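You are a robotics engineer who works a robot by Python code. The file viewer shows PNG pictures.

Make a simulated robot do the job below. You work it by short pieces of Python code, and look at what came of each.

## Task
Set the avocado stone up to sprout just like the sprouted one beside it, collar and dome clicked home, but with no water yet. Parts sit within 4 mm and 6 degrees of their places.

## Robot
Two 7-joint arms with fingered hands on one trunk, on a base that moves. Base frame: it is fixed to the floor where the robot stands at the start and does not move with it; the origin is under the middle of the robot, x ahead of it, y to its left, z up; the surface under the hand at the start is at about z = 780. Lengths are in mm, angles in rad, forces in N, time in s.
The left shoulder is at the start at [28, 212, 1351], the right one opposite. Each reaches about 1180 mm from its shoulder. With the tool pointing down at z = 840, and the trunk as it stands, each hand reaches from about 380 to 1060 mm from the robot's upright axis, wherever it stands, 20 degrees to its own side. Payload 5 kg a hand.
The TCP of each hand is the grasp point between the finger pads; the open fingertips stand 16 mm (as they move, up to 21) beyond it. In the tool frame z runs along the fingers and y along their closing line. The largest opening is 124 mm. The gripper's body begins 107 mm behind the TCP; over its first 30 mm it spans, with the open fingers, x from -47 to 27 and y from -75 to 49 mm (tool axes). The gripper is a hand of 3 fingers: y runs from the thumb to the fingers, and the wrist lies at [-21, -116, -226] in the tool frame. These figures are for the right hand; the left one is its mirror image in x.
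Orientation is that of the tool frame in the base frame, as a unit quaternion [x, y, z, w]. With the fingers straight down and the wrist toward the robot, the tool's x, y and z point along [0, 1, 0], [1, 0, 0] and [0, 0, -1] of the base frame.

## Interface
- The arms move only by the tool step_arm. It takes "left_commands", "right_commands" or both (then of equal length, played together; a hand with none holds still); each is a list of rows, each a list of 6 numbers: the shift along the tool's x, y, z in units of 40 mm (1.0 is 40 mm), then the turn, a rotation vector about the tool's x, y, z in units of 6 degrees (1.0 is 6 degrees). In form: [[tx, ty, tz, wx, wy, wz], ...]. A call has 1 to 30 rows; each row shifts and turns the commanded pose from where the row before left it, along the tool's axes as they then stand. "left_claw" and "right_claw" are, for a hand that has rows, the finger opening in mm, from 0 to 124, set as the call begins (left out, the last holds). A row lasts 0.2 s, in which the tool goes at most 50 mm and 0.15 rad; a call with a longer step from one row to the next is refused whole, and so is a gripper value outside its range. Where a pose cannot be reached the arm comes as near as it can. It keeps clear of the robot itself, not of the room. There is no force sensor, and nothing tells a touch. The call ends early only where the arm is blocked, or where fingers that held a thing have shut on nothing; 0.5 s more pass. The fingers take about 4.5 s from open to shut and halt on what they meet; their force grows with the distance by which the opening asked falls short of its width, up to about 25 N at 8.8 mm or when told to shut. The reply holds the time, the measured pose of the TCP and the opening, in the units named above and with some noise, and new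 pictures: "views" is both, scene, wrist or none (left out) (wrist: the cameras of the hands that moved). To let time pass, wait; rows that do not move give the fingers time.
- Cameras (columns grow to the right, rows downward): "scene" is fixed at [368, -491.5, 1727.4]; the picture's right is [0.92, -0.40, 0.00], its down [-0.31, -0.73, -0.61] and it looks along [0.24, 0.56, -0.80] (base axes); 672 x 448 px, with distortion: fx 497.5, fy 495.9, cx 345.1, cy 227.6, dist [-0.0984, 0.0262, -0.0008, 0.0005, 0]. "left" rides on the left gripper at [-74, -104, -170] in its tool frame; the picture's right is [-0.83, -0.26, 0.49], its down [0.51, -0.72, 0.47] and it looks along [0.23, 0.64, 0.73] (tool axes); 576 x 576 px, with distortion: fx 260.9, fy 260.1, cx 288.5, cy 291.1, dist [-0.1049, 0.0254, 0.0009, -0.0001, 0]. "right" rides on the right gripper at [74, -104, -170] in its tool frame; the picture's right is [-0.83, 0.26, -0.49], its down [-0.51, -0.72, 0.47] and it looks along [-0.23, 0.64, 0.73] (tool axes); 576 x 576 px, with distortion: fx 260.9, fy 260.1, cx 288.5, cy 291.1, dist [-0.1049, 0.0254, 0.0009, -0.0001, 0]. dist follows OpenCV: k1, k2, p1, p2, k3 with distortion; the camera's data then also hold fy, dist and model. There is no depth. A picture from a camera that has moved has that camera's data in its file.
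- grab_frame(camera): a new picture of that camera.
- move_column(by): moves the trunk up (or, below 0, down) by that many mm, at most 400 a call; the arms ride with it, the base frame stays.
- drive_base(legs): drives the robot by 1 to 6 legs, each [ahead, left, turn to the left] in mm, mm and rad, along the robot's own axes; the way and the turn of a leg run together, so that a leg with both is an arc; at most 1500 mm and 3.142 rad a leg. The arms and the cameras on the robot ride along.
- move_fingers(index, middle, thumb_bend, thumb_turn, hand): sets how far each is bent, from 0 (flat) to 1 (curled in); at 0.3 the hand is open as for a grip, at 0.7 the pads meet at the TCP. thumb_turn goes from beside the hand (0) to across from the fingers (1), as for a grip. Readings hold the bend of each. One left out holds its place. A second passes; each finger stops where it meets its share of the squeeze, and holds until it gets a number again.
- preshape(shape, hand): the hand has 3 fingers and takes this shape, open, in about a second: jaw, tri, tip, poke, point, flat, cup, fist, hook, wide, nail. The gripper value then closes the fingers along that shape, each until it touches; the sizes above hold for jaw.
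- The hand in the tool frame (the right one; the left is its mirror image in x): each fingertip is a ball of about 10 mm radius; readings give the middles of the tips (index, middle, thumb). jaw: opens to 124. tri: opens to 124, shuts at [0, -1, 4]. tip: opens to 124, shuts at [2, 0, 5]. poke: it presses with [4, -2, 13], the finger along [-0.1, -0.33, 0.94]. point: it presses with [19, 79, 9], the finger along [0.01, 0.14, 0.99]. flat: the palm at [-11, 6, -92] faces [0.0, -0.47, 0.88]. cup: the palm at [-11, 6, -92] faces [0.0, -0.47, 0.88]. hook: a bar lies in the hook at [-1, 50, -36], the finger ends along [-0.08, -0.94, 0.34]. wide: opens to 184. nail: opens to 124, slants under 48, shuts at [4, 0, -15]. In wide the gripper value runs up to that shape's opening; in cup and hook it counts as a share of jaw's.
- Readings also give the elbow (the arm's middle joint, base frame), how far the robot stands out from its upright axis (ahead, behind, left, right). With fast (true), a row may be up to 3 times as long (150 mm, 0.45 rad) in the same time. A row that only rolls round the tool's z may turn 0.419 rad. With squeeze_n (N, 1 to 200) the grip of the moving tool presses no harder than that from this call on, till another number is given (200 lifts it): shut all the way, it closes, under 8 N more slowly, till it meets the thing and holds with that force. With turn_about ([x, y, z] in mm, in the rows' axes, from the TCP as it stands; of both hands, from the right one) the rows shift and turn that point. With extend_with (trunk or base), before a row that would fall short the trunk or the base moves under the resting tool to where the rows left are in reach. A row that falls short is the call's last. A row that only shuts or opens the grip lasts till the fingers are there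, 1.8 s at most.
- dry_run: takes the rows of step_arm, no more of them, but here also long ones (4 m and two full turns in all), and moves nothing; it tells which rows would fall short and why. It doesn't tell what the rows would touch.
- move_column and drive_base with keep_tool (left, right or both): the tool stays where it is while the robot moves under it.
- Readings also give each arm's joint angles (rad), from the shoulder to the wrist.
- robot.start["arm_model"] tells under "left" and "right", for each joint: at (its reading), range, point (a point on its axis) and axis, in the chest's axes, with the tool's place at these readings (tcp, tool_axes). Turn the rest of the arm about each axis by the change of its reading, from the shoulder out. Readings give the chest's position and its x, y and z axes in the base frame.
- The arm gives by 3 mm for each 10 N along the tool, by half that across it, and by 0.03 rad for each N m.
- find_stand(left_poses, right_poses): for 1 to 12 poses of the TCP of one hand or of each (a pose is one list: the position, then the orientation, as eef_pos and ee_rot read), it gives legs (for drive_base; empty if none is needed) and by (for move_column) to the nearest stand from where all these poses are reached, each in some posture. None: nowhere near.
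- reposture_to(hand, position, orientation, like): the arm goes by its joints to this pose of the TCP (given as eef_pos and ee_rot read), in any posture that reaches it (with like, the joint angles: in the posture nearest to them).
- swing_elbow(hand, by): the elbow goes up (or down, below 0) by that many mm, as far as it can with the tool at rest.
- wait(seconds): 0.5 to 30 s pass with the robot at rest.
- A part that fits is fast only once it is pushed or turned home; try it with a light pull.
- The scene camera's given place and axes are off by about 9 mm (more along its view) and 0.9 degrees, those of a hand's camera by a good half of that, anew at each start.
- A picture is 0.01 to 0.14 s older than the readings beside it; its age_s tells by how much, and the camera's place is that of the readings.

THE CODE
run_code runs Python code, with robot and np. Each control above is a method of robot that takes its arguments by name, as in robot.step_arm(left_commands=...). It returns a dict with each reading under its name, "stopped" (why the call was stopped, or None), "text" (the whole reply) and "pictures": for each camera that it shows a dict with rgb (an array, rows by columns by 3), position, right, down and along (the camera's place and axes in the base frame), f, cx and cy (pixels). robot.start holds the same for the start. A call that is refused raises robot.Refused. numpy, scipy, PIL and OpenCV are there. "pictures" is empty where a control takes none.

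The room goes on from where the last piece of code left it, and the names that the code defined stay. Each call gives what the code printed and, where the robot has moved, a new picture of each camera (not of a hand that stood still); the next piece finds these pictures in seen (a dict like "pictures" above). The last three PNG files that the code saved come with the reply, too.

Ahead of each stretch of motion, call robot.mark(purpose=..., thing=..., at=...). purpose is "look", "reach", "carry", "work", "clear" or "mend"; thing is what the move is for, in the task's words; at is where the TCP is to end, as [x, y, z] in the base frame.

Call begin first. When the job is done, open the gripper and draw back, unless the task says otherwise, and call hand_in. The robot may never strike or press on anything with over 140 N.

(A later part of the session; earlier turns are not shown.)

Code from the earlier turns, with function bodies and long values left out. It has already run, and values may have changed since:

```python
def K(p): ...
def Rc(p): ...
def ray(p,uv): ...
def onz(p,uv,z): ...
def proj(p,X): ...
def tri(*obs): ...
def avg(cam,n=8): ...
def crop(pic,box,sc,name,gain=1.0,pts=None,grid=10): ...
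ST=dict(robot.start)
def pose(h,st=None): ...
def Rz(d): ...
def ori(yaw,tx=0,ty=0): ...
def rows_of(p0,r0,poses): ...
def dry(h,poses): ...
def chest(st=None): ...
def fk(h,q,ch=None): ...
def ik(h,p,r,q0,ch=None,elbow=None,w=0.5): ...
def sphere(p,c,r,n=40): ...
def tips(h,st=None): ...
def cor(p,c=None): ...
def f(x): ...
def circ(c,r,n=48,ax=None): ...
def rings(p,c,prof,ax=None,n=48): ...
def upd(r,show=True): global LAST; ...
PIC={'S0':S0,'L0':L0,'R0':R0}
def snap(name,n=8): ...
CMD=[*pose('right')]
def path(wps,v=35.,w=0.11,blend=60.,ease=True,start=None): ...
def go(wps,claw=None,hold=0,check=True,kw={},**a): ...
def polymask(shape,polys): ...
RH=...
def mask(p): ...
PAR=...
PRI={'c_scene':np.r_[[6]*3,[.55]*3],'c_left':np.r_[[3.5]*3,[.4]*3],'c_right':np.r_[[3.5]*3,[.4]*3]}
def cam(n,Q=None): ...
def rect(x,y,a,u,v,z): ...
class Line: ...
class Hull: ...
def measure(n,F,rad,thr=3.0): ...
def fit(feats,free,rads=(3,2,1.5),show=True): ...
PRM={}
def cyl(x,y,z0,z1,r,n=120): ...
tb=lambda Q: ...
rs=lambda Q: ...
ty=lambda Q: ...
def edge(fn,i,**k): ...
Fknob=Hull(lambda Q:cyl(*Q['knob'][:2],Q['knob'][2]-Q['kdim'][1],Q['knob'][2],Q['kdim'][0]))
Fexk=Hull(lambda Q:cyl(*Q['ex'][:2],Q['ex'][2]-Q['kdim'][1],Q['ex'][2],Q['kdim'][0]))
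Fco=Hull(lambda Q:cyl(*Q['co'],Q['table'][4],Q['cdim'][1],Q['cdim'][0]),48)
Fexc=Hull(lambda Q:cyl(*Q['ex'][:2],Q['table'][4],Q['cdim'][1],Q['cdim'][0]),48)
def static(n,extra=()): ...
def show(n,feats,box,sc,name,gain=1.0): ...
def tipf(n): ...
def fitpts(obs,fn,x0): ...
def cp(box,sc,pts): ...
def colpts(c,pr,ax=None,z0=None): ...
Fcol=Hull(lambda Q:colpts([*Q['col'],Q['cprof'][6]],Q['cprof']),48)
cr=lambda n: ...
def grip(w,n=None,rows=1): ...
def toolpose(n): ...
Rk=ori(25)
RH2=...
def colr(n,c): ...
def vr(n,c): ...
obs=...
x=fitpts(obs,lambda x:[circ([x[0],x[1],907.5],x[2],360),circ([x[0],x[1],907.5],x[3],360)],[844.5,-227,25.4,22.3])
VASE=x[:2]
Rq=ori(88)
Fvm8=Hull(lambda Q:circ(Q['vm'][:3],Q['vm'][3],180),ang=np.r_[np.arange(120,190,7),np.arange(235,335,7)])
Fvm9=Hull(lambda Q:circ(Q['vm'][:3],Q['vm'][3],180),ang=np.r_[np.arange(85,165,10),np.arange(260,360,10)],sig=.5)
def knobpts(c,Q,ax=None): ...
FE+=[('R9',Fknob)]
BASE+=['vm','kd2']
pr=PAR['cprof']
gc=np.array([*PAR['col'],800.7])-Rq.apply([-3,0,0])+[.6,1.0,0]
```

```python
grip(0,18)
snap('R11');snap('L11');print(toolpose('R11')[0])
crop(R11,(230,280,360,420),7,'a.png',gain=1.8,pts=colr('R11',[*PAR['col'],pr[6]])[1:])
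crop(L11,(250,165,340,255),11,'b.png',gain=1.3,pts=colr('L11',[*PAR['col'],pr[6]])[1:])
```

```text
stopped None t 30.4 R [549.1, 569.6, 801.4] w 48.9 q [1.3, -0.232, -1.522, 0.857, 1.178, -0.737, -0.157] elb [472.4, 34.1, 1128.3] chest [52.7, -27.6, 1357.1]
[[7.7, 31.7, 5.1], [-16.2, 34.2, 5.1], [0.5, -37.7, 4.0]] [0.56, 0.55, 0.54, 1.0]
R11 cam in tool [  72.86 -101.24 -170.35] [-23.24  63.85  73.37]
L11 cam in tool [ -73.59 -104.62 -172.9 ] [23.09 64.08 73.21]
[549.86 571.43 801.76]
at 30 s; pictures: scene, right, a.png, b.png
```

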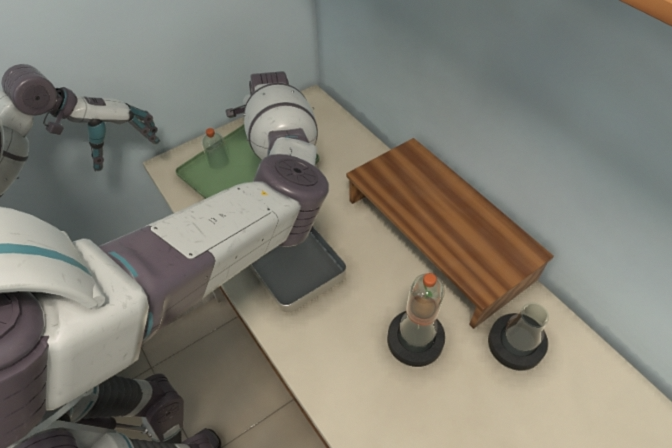

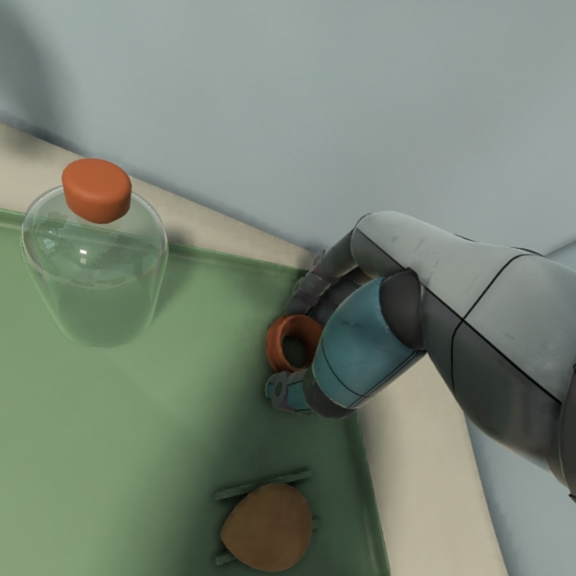

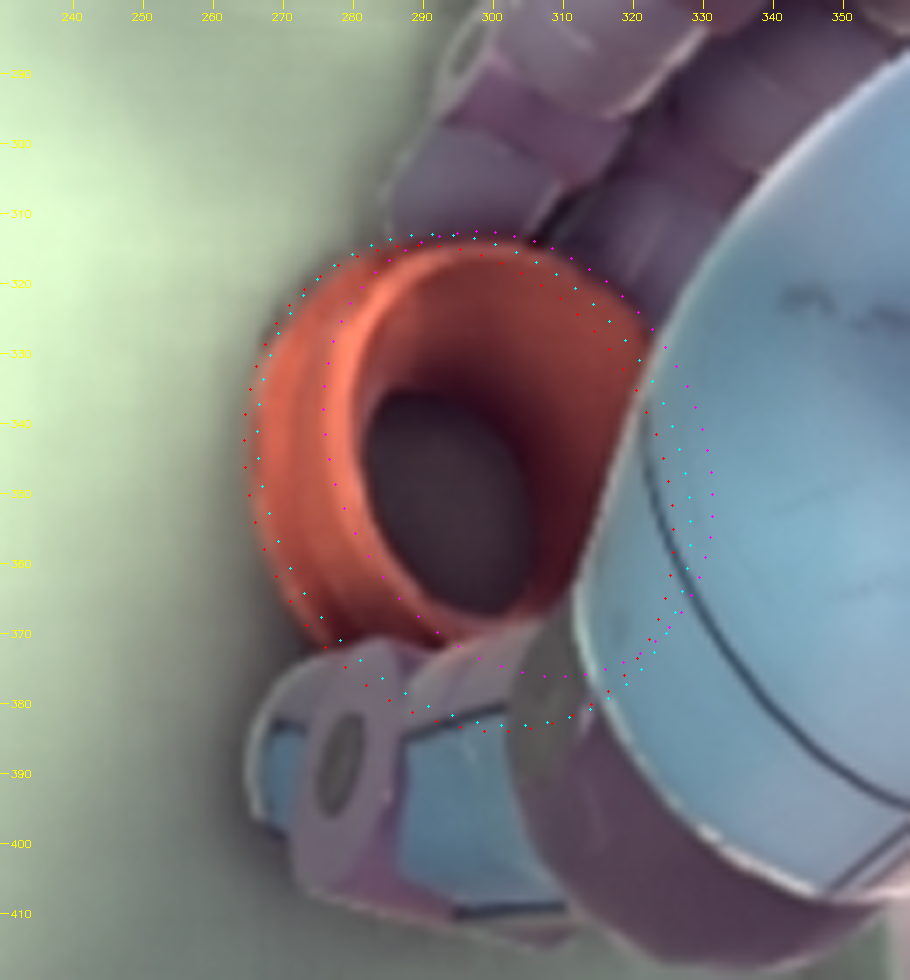

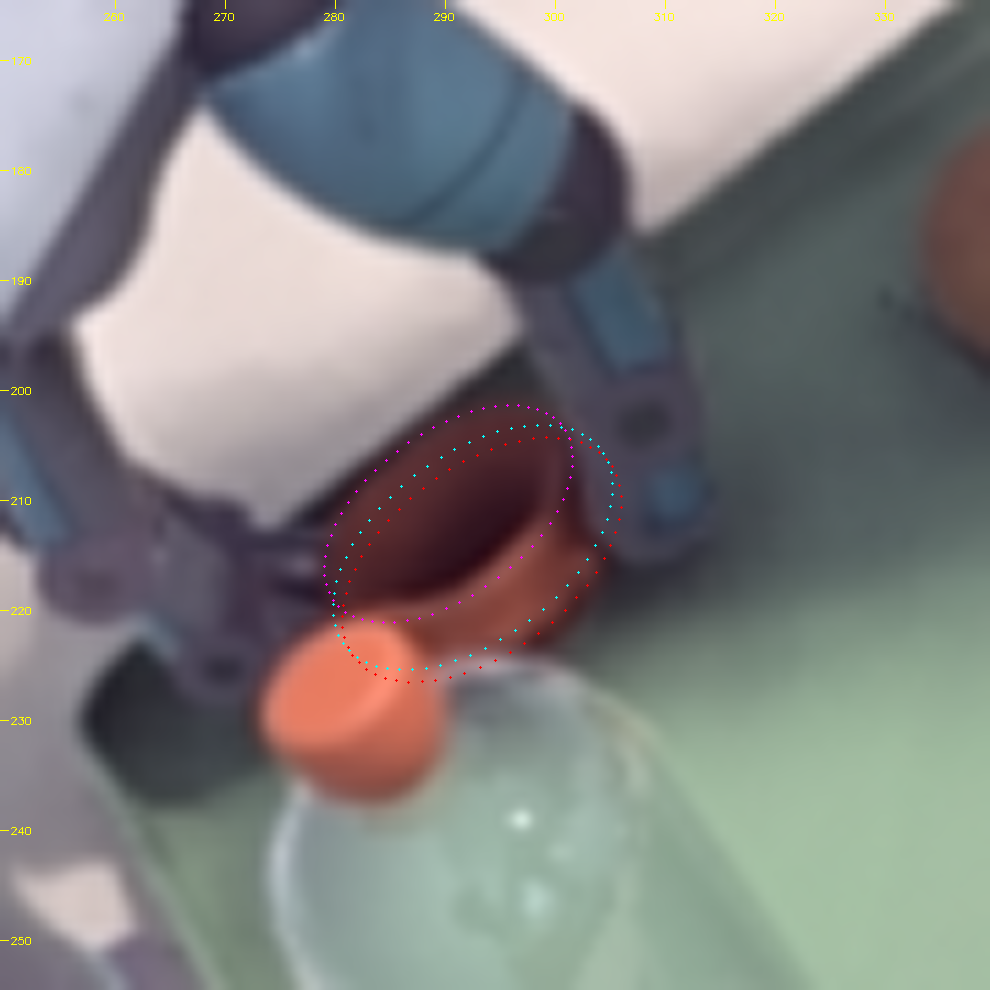

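```python
robot.mark(purpose='carry',thing='collar',at=[843,-223,914])
go([(gc+[0,0,90],Rq)],v=30)
snap('R12');snap('L12');print(toolpose('R12')[0],ST['right_fingertips'])
P11,Q11=toolpose('R11'); ct=Q11.inv().apply(np.array([*PAR['col'],pr[6]])-P11);print(ct)
P_,Q_=toolpose('R12');c=P_+Q_.apply(ct)
crop(R12,(230,280,360,420),7,'a.png',gain=1.8,pts=colr('R12',c)[1:])
u=proj(cam('L12'),c)[0].astype(int)
crop(L12,(u[0]-45,u[1]-40,u[0]+45,u[1]+45),11,'b.png',gain=1.3,pts=colr('L12',c))
```

```text
stopped None t 31.9 R [548.3, 572.6, 890.5] w 48.8 q [1.398, -0.183, -1.494, 1.019, 1.169, -0.845, -0.038] elb [505.3, 19.1, 1168.4] chest [52.7, -27.3, 1357.0]
rows 5 cmd [550.57 571.19 890.7 ] meas-cmd [-2.27  1.41 -0.2 ] rot err deg [-0.   -0.11  0.05]
R12 cam in tool [  72.55 -104.63 -170.35] [-23.14  63.81  73.45]
L12 cam in tool [ -74.22 -104.29 -171.7 ] [23.08 64.05 73.25]
[549.06 570.93 890.72] [[10.0, 31.4, 4.9], [-14.7, 34.2, 4.5], [0.5, -37.7, 4.0]]
[-3.16 -1.25 -6.22]
at 32 s; pictures: scene, right, a.png, b.png
```

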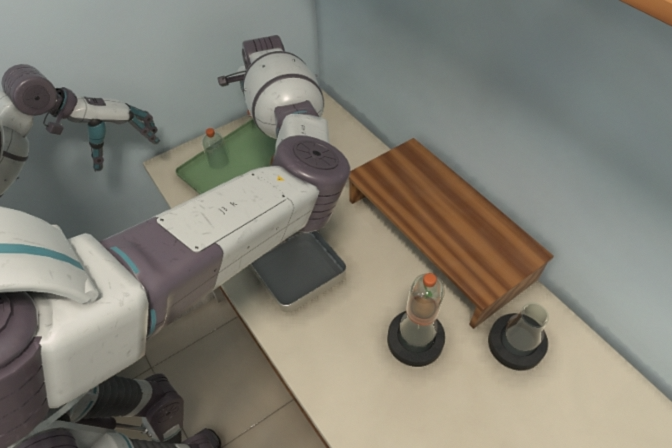

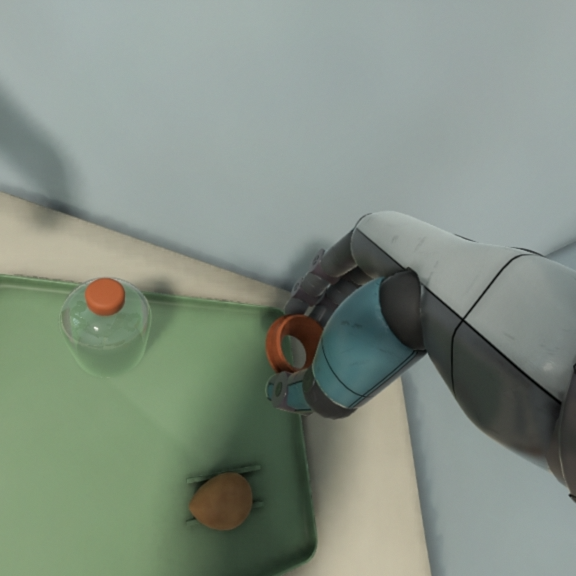

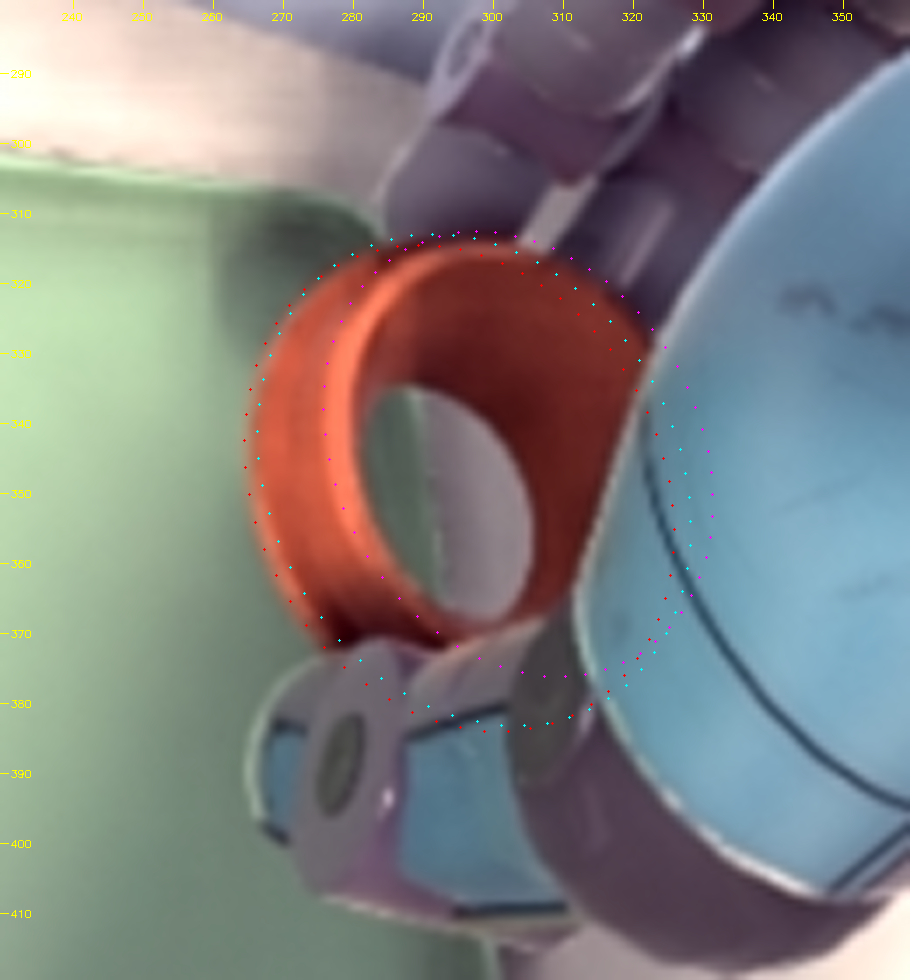

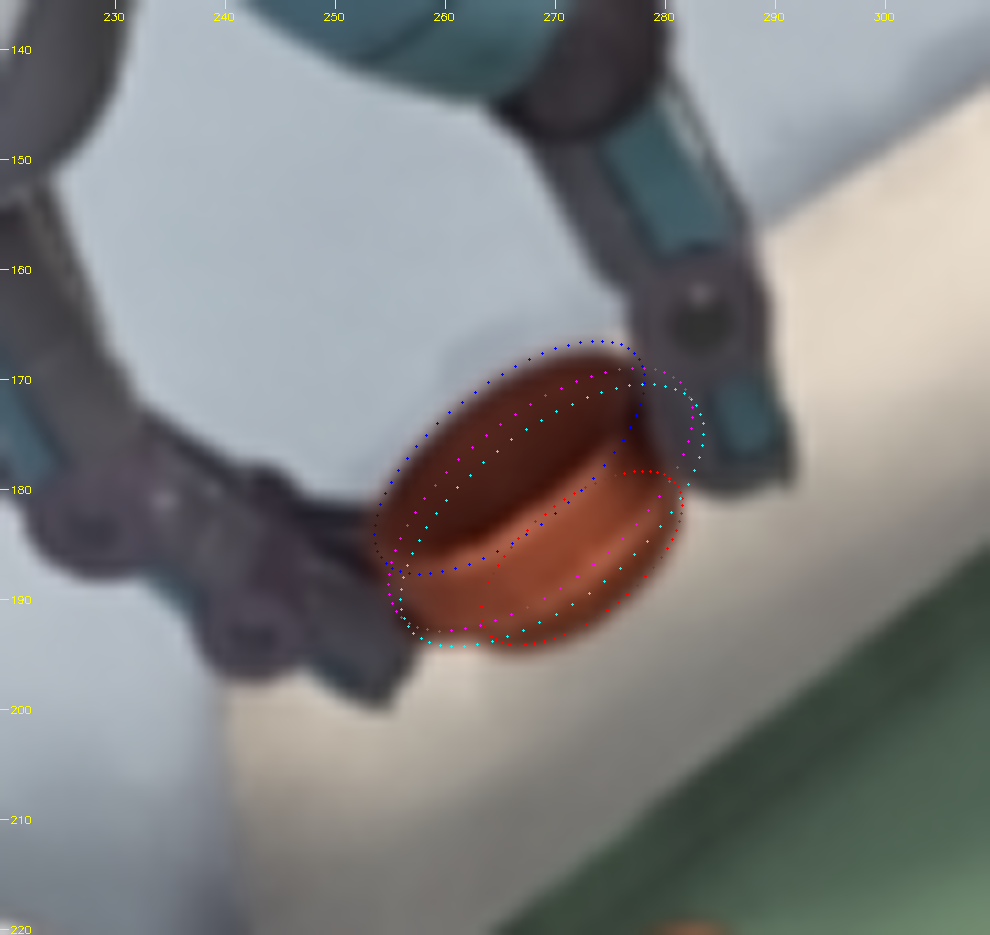

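```python
ct=np.array([-3.2,-2.3,-6.2])
hov=np.array([844.3,-226.8,940.])-Rk.apply(ct)+[0,1,-1.7]
robot.mark(purpose='carry',thing='collar',at=[hov[0],hov[1],914])
go([([600,500,990],ori(80)),([790,70,1005],ori(42)),([hov[0],hov[1],1000],Rk),(hov,Rk)],v=40)
snap('R13');print(toolpose('R13')[0],ST['right_fingertips'])
RH3=[(576,250),(480,232),(385,203),(350,220),(315,238),(282,305),(283,311),(305,310),(322,324),(310,364),(280,368),(262,380),(264,400),(275,412),(335,424),(425,365),(460,420),(576,510)]
def refpose(n,extra=[(205,375),(220,335),(250,322),(285,305),(340,340),(280,408),(240,412),(215,400)]):
    PIC[n]['mask']=polymask((576,576),[RH,RH2,RH3,extra]);fit(static(n,[Fco,Fexc]),['d_'+n],(2.5,1.5));PIC[n]['mask']=polymask((576,576),[RH3])
refpose('R13')
P_,Q_=toolpose('R13');c=P_+Q_.apply(ct);print(c)
crop(R13,(230,290,345,405),9,'a.png',gain=1.2,pts=colr('R13',c)[1:]+[proj(cam('R13'),circ(PAR['vm'][:3],PAR['vm'][3]))])
```

```text
stopped None t 37.6 R [841.8, -223.0, 934.8] w 48.8 q [1.34, 1.218, -1.4, 1.751, 1.018, -0.763, 0.588] elb [433.7, -588.0, 1268.1] chest [50.9, -28.4, 1356.9]
rows 26 cmd [ 845.03 -221.93  932.1 ] meas-cmd [-3.23 -1.07  2.7 ] rot err deg [ 0.1  -0.06  0.07]
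R13 cam in tool [  74.57 -102.59 -168.79] [-23.12  63.97  73.3 ]
[ 842.01 -221.54  933.69] [[10.0, 31.4, 4.9], [-14.7, 34.2, 4.5], [0.5, -37.7, 4.0]]
d_R13 [ 0.73  0.64 -0.43 -0.04  0.05 -0.04] +- [0.24 0.28 0.25 0.05 0.05 0.04]
{'R13': (57, 0.1)}
[ 841.29 -225.42  939.89]
at 38 s; pictures: scene, right, a.png
```

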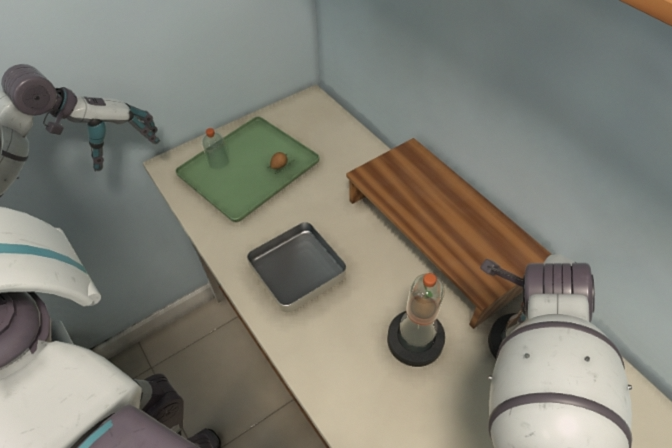

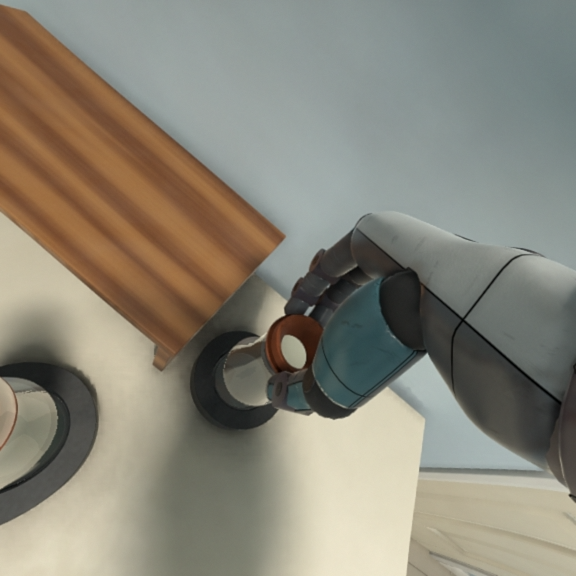

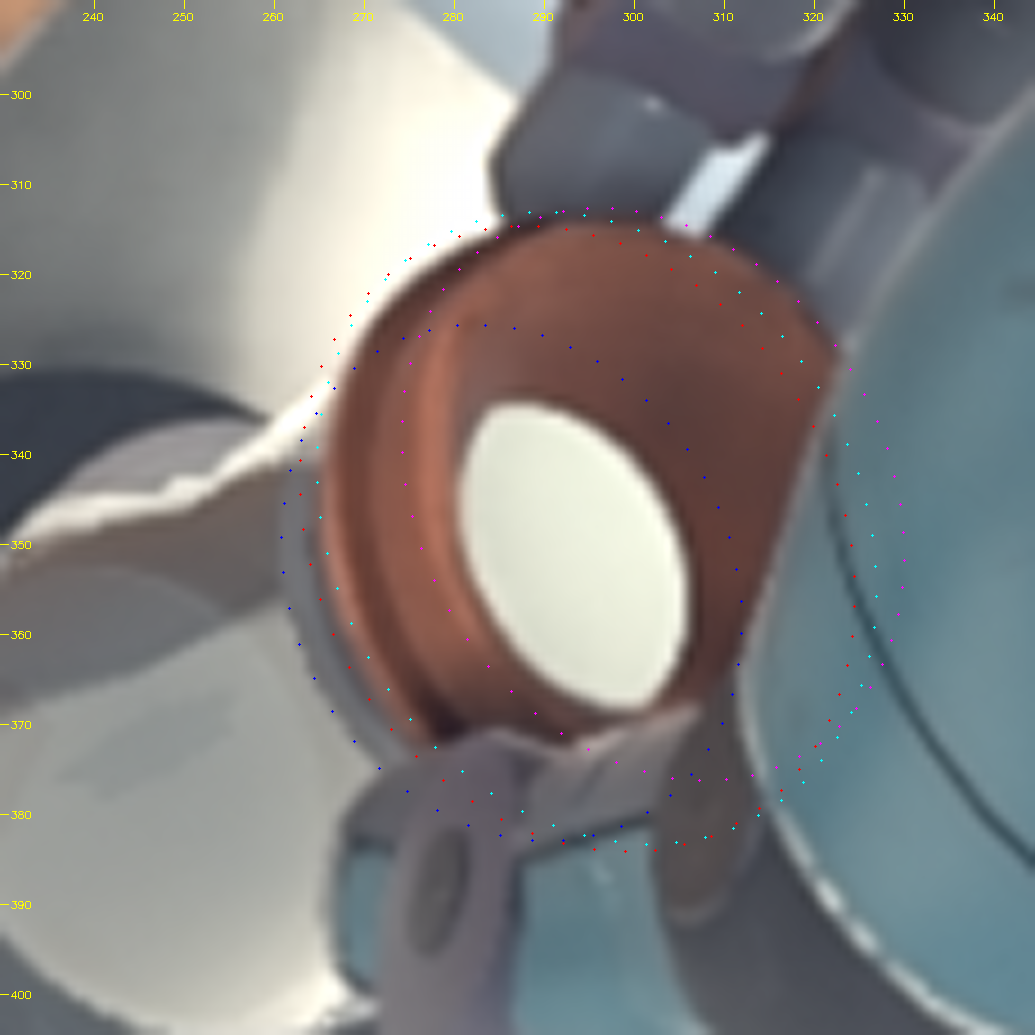

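```python
PAR['hc']=np.r_[c,0,0];PRI['hc']=np.array([9,9,.5,1,1]);PRM['hc']=PAR['hc'].copy()
axv=lambda v:np.array([np.radians(v[3]),np.radians(v[4]),1])
Fhc=Hull(lambda Q:colpts(Q['hc'][:3],Q['cprof'],axv(Q['hc'])),ang=np.arange(145,320,5));Fhc.thr=5
PAR['hole']=np.array([16.5,24.]);PRI['hole']=np.array([3,3.]);PRM['hole']=PAR['hole'].copy()
Fho=Hull(lambda Q:circ(Q['hc'][:3]-axv(Q['hc'])*Q['hole'][1],Q['hole'][0],120,axv(Q['hc'])),ang=np.arange(275,385,8));Fho.thr=8
fit([('R13',Fhc),('R13',Fho)],['hc','hole'],(3,1.5))
Fv=Hull(lambda Q:circ(Q['vm'][:3],Q['vm'][3],180),ang=np.arange(140,190,5));Fv.thr=2
fit([('R8',Fvm8),('R13',Fv)],['vm'],(1.5,1.))
print('offset',PAR['vm'][:3]-PAR['hc'][:3])
```

```text
hc [ 841.89 -227.39  939.8     0.04   -0.84] +- [0.5  0.14 0.48 0.81 0.49]
hole [16.39 24.24] +- [0.51 0.98]
{'R13': (39, 0.07)}
vm [ 844.04 -226.82  909.33   25.97] +- [1.19 0.31 1.58 0.29]
{'R13': (10, 0.16), 'R8': (23, 0.08)}
offset [  2.14   0.57 -30.47]
at 38 s; pictures: none, as the robot has not moved
```

```python
p=CMD[0]+[2.3,.2,0]
robot.mark(purpose='carry',thing='collar',at=[p[0],p[1],916])
go([([p[0],p[1],928],Rk),([p[0],p[1],916],Rk)],v=5,blend=1)
def chk(n,name='a.png'):
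    snap(n);P_,Q_=toolpose(n);print('tcp',P_,'tcp-cmd',P_-CMD[0],ST['right_fingertips']);refpose(n)
    PAR['hc']=np.r_[P_+Q_.apply(ct),0,0];PRM['hc']=PAR['hc'].copy();PRI['hc']=np.array([9,9,2,3,3]);fit([(n,Fhc),(n,Fho)],['hc'],(4,2,1.5))
    crop(PIC[n],(230,290,345,405),9,name,gain=1.2,pts=colr(n,[*PAR['vm'][:2],921.5])[1:])
chk('R14')
```

```text
stopped None t 39.0 R [847.0, -222.1, 918.7] w 48.8 q [1.321, 1.201, -1.401, 1.723, 1.004, -0.74, 0.59] elb [438.0, -583.9, 1260.4] chest [51.1, -28.3, 1356.8]
rows 5 cmd [ 847.33 -221.73  916.  ] meas-cmd [-0.33 -0.37  2.7 ] rot err deg [ 0.1  -0.06  0.07]
R14 cam in tool [  71.59 -103.76 -168.  ] [-23.13  64.09  73.19]
tcp [ 847.65 -223.73  916.96] tcp-cmd [ 0.32 -2.    0.96] [[10.0, 31.4, 4.9], [-14.7, 34.2, 4.5], [0.5, -37.7, 4.0]]
d_R14 [-1.06 -0.37 -0.57 -0.01 -0.12  0.01] +- [0.24 0.27 0.25 0.05 0.05 0.04]
{'R14': (53, 0.11)}
hc [ 846.94 -227.19  921.9     0.05   -0.8 ] +- [0.68 0.17 0.97 0.38 0.59]
{'R14': (42, 0.12)}
at 39 s; pictures: scene, right, a.png
```

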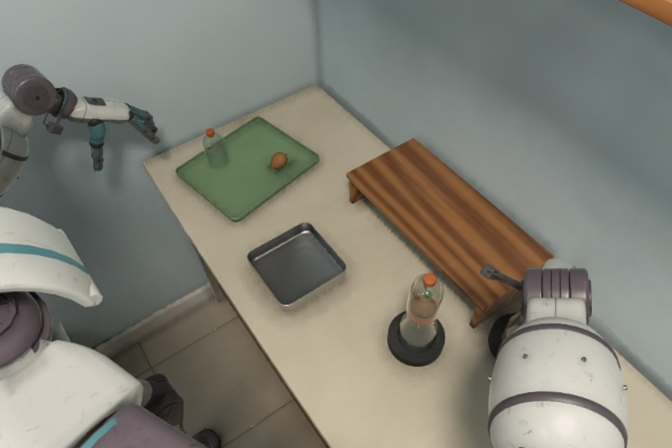

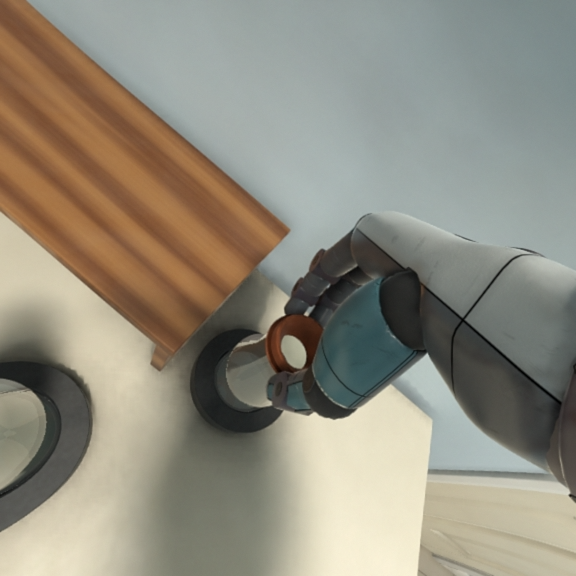

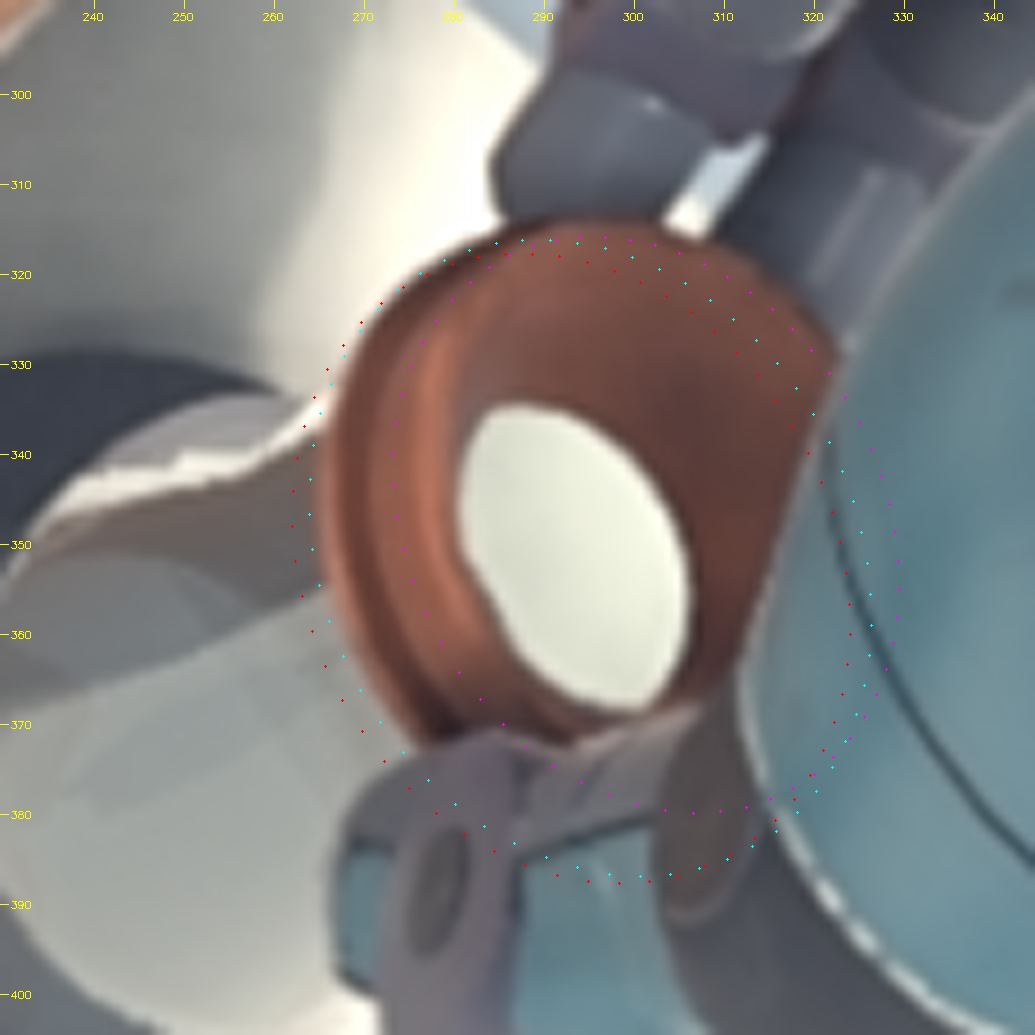

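```python
p=CMD[0]+[-2.6,.4,0]
robot.mark(purpose='work',thing='collar',at=[p[0],p[1],914])
go([([p[0],p[1],915.5],Rk),([p[0],p[1],907],Rk)],v=2.5,blend=.5,hold=1)
chk('R15')
```

```text
stopped None t 40.9 R [844.1, -221.0, 908.3] w 44.5 q [1.304, 1.199, -1.401, 1.721, 0.983, -0.724, 0.602] elb [437.8, -584.9, 1257.8] chest [50.8, -28.1, 1356.8]
rows 8 cmd [ 844.73 -221.33  907.  ] meas-cmd [-0.63  0.33  1.3 ] rot err deg [ 0.25 -0.03  0.07]
R15 cam in tool [  73.56 -104.28 -169.16] [-23.32  64.3   72.95]
tcp [ 844.11 -221.29  908.24] tcp-cmd [-0.62  0.04  1.24] [[9.3, 27.8, 4.1], [-16.2, 31.5, 3.6], [1.8, -33.0, 2.6]]
d_R15 [ 0.    0.69  0.15 -0.06  0.   -0.05] +- [0.23 0.26 0.25 0.05 0.05 0.03]
{'R15': (50, 0.11)}
hc [ 842.93 -223.5   914.26    0.5    -0.83] +- [1.17 0.34 1.81 1.7  1.96]
{'R15': (13, 0.22)}
at 41 s; pictures: scene, right, a.png
```

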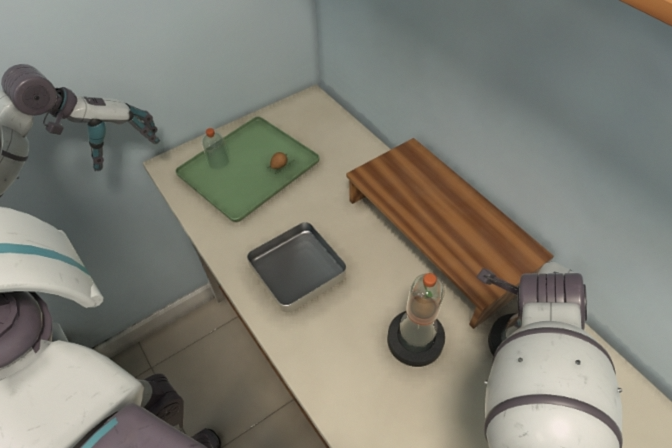

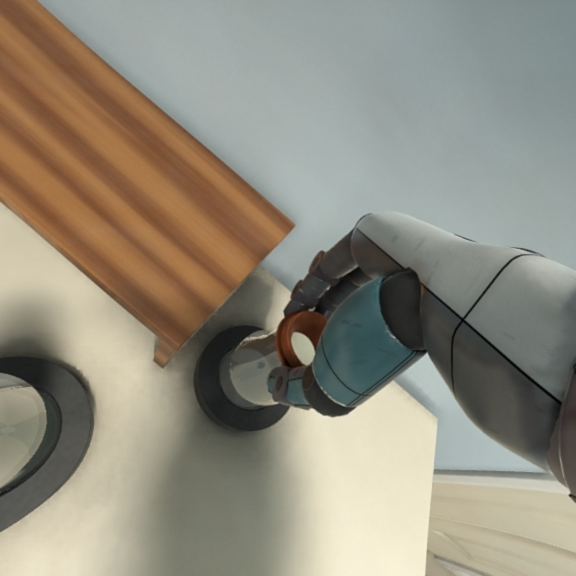

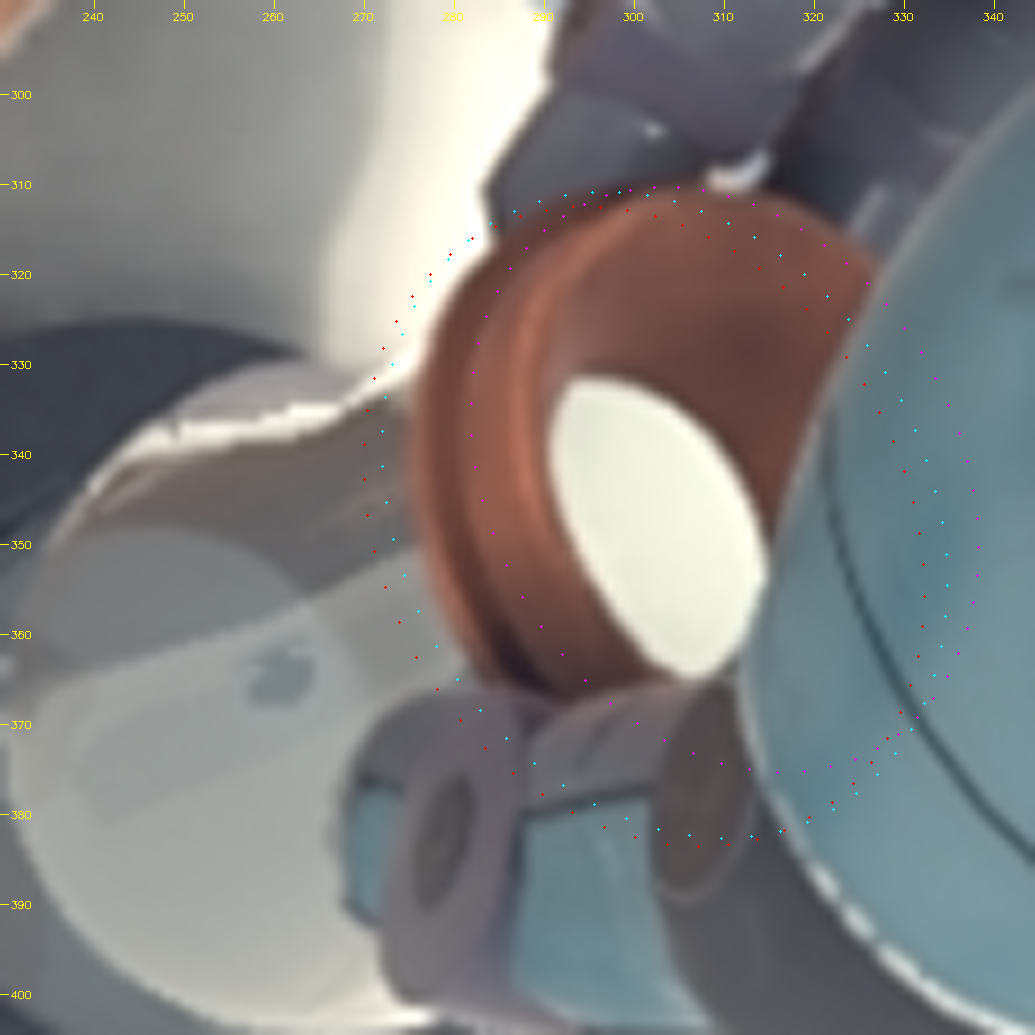

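```python
def fitcol(n,guess,zs=3,name='a.png'):
    PAR['hc']=np.r_[guess,0,0];PRM['hc']=PAR['hc'].copy();PRI['hc']=np.array([9,9,zs,4,4]);fit([(n,Fhc),(n,Fho)],['hc'],(4,2.5,1.5))
    v=PAR['hc'];crop(PIC[n],(230,290,345,405),9,name,gain=1.2,pts=[proj(cam(n),a[::2]) for a in np.split(colpts(v[:3],pr,axv(v)),4)][1:]+vr(n,[*PAR['vm'][:2],787])[1:3])
fitcol('R15',[846,-230,921.5],name='b.png')
robot.mark(purpose='work',thing='collar',at=[843,-223,924])
grip(70,200)
snap('R16');print(toolpose('R16')[0]);refpose('R16');fitcol('R16',[844.5,-227,921.5])
```

```text
hc [ 849.68 -228.46  921.52    4.28    0.63] +- [1.61 0.17 2.25 0.46 0.77]
{'R15': (28, 0.1)}
stopped None t 42.3 R [844.2, -221.3, 908.4] w 69.1 q [1.306, 1.199, -1.401, 1.719, 0.986, -0.728, 0.6] elb [438.1, -582.5, 1256.6] chest [51.1, -28.2, 1356.8]
[[8.9, 44.6, 4.3], [-14.6, 44.6, 3.9], [0.4, -46.7, 2.3]] [0.47, 0.48, 0.49, 1.0]
R16 cam in tool [  72.61 -103.36 -168.57] [-23.18  64.12  73.14]
[ 844.94 -221.92  907.35]
d_R16 [ 0.01  0.31 -0.49 -0.03 -0.02  0.05] +- [0.24 0.26 0.25 0.05 0.05 0.04]
{'R16': (52, 0.08)}
hc [ 846.19 -226.02  919.71    2.39    1.27] +- [1.16 0.17 1.6  0.4  0.75]
{'R16': (35, 0.11)}
at 42 s; pictures: scene, right, b.png, a.png
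```

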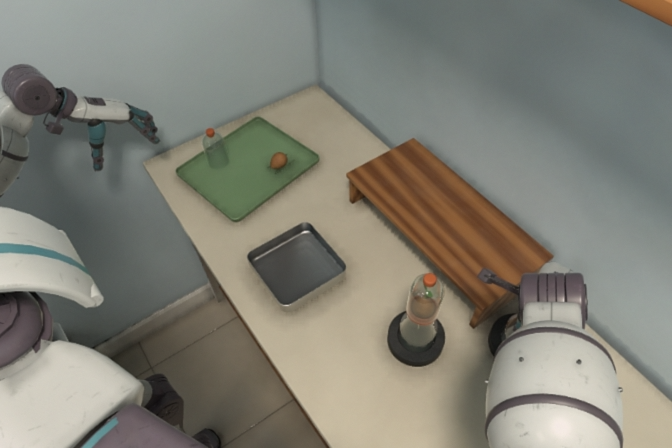

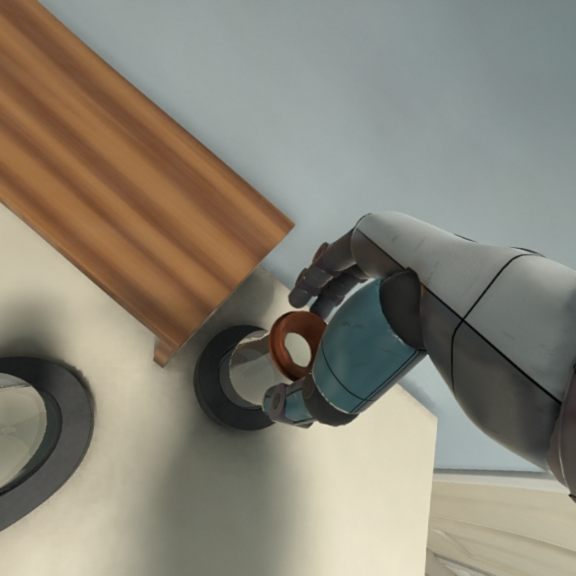

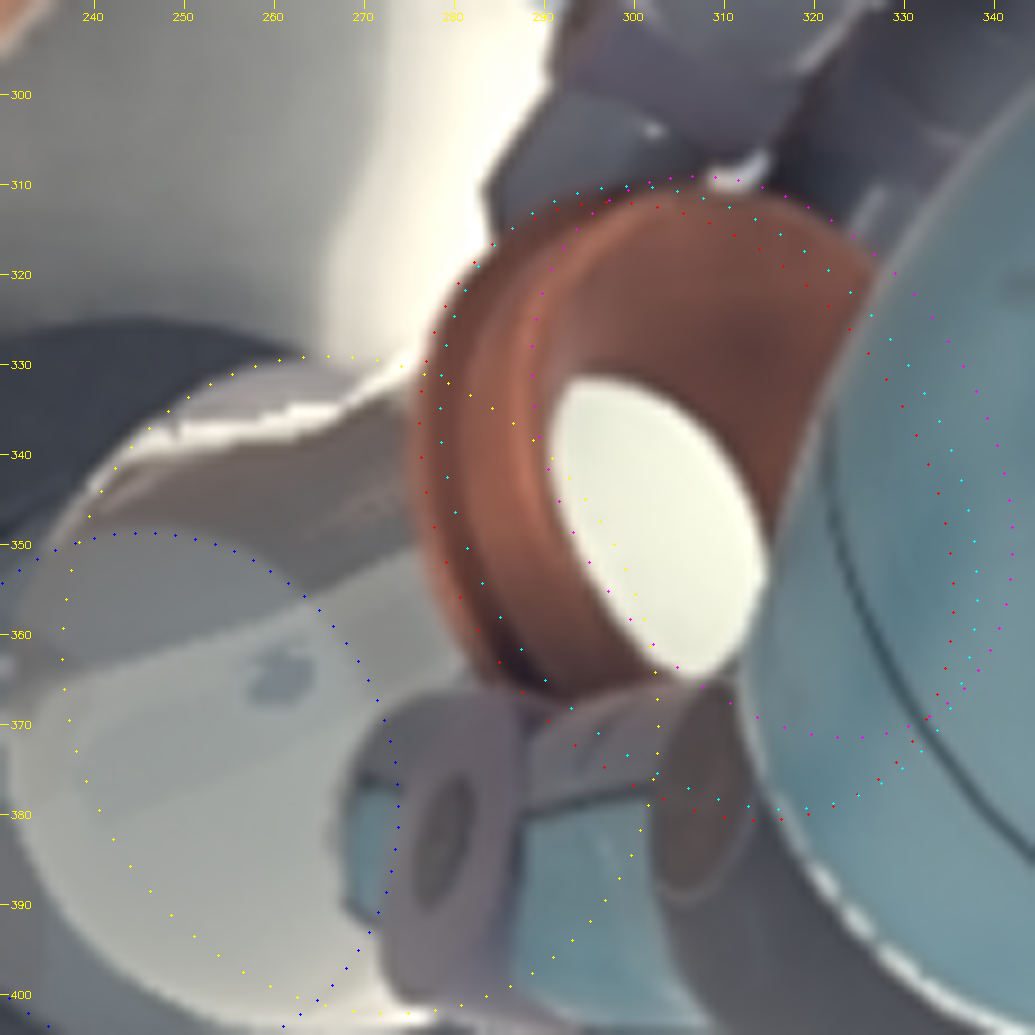

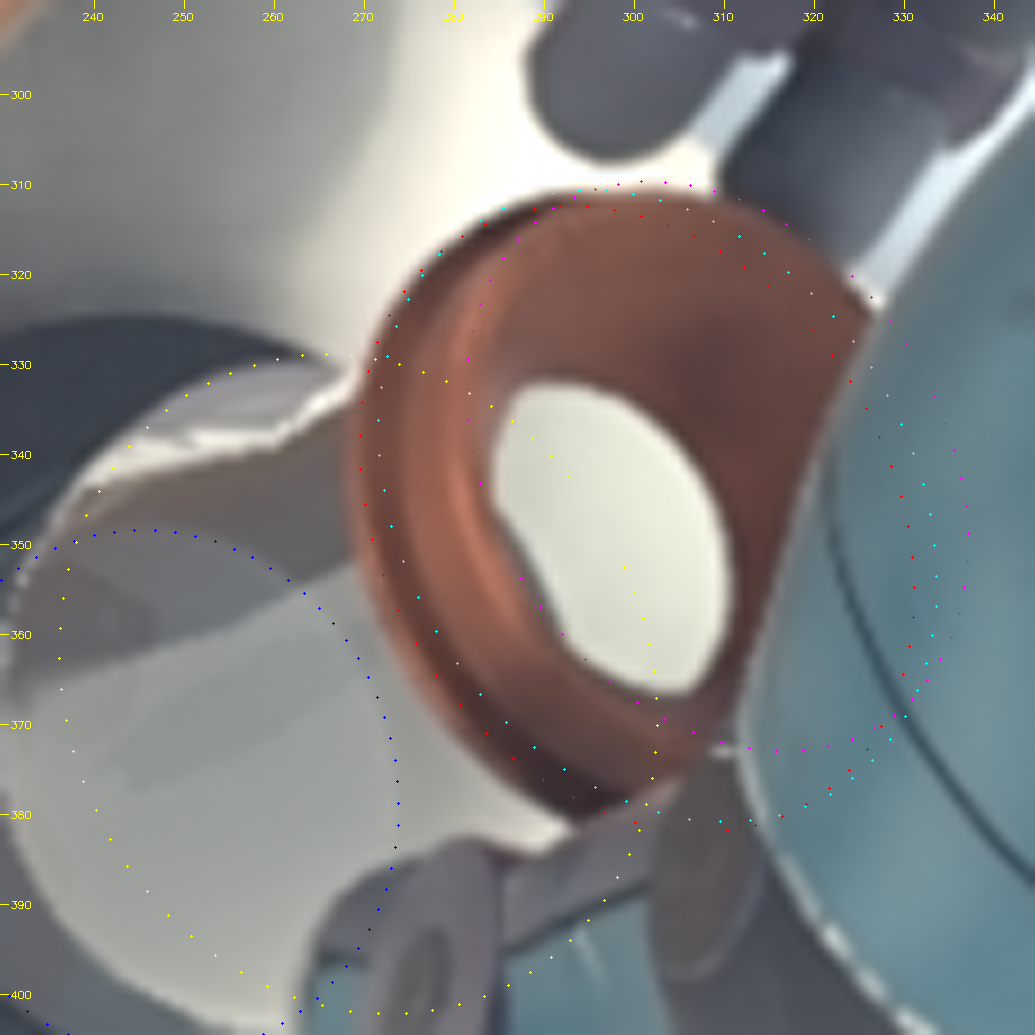

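```python
Fhc2=Hull(Fhc.fn,ang=np.r_[np.arange(110,262,5),np.arange(290,320,5)]);Fhc2.col=[-.7,.7,0];Fhc2.thr=2
def fitz(n,name='a.png',F=None):
    PAR['hc']=np.r_[PAR['vm'][:2],921.5,0,0];PRM['hc']=PAR['hc'].copy();PRI['hc']=np.array([.3,1,5,4,4]);fit([(n,F or Fhc2),(n,Fho)],['hc'],(3,2,1.5))
    v=PAR['hc'];crop(PIC[n],(210,290,345,415),8,name,gain=1.2,pts=[proj(cam(n),a[::2]) for a in np.split(colpts(v[:3],pr,axv(v)),4)][1:]+vr(n,[*PAR['vm'][:2],787])[1:3])
fitz('R16','b.png')
pp=np.array([844.3,-226.8,940])-Rk.apply([-3.6,1,0])+[.2,.3,-.8]
robot.mark(purpose='work',thing='collar',at=[pp[0],pp[1],933])
go([([CMD[0][0],CMD[0][1]-1,925],Rk),(pp,Rk)],v=20)
grip(25)
snap('R17');P_,Q_=toolpose('R17');refpose('R17');print(P_,P_-CMD[0]);T_=P_+Q_.apply(ST['right_fingertips']);print(T_,np.linalg.norm(T_[:,:2]-[844.3,-226.8],axis=1))
crop(R17,(210,290,345,415),8,'a.png',gain=1.2,pts=colr('R17',[*PAR['vm'][:2],921.5])[1:])
```

```text
hc [ 844.09 -226.44  919.49   -1.28    0.67] +- [0.29 0.15 0.49 0.36 0.43]
{'R16': (35, 0.1)}
stopped None t 43.5 R [841.1, -222.8, 941.5] w 69.2 q [1.333, 1.225, -1.375, 1.759, 1.023, -0.778, 0.581] elb [435.6, -590.0, 1266.8] chest [51.2, -28.1, 1356.9]
rows 4 cmd [ 842.07 -223.66  939.2 ] meas-cmd [-0.97  0.86  2.3 ] rot err deg [0.06 0.1  0.07]
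stopped None t 45.4 R [841.1, -222.7, 941.4] w 23.6 q [1.333, 1.225, -1.375, 1.759, 1.023, -0.778, 0.581] elb [430.3, -591.8, 1268.9] chest [51.1, -28.2, 1356.8]
[[8.8, 20.5, 5.4], [-15.3, 21.7, 5.1], [0.6, -21.9, 3.1]] [0.63, 0.62, 0.63, 1.0]
R17 cam in tool [  72.01 -103.73 -169.37] [-23.35  64.14  73.08]
d_R17 [-0.46 -0.1  -0.32 -0.01 -0.05  0.02] +- [0.24 0.27 0.24 0.04 0.04 0.03]
{'R17': (58, 0.09)}
[ 841.9  -224.31  941.29] [-0.17 -0.65  2.09]
[[ 856.73 -207.62  935.94]
 [ 868.05 -228.93  936.19]
 [ 821.82 -233.06  938.17]] [22.85 23.84 23.33]
at 45 s; pictures: scene, right, b.png, a.png
```

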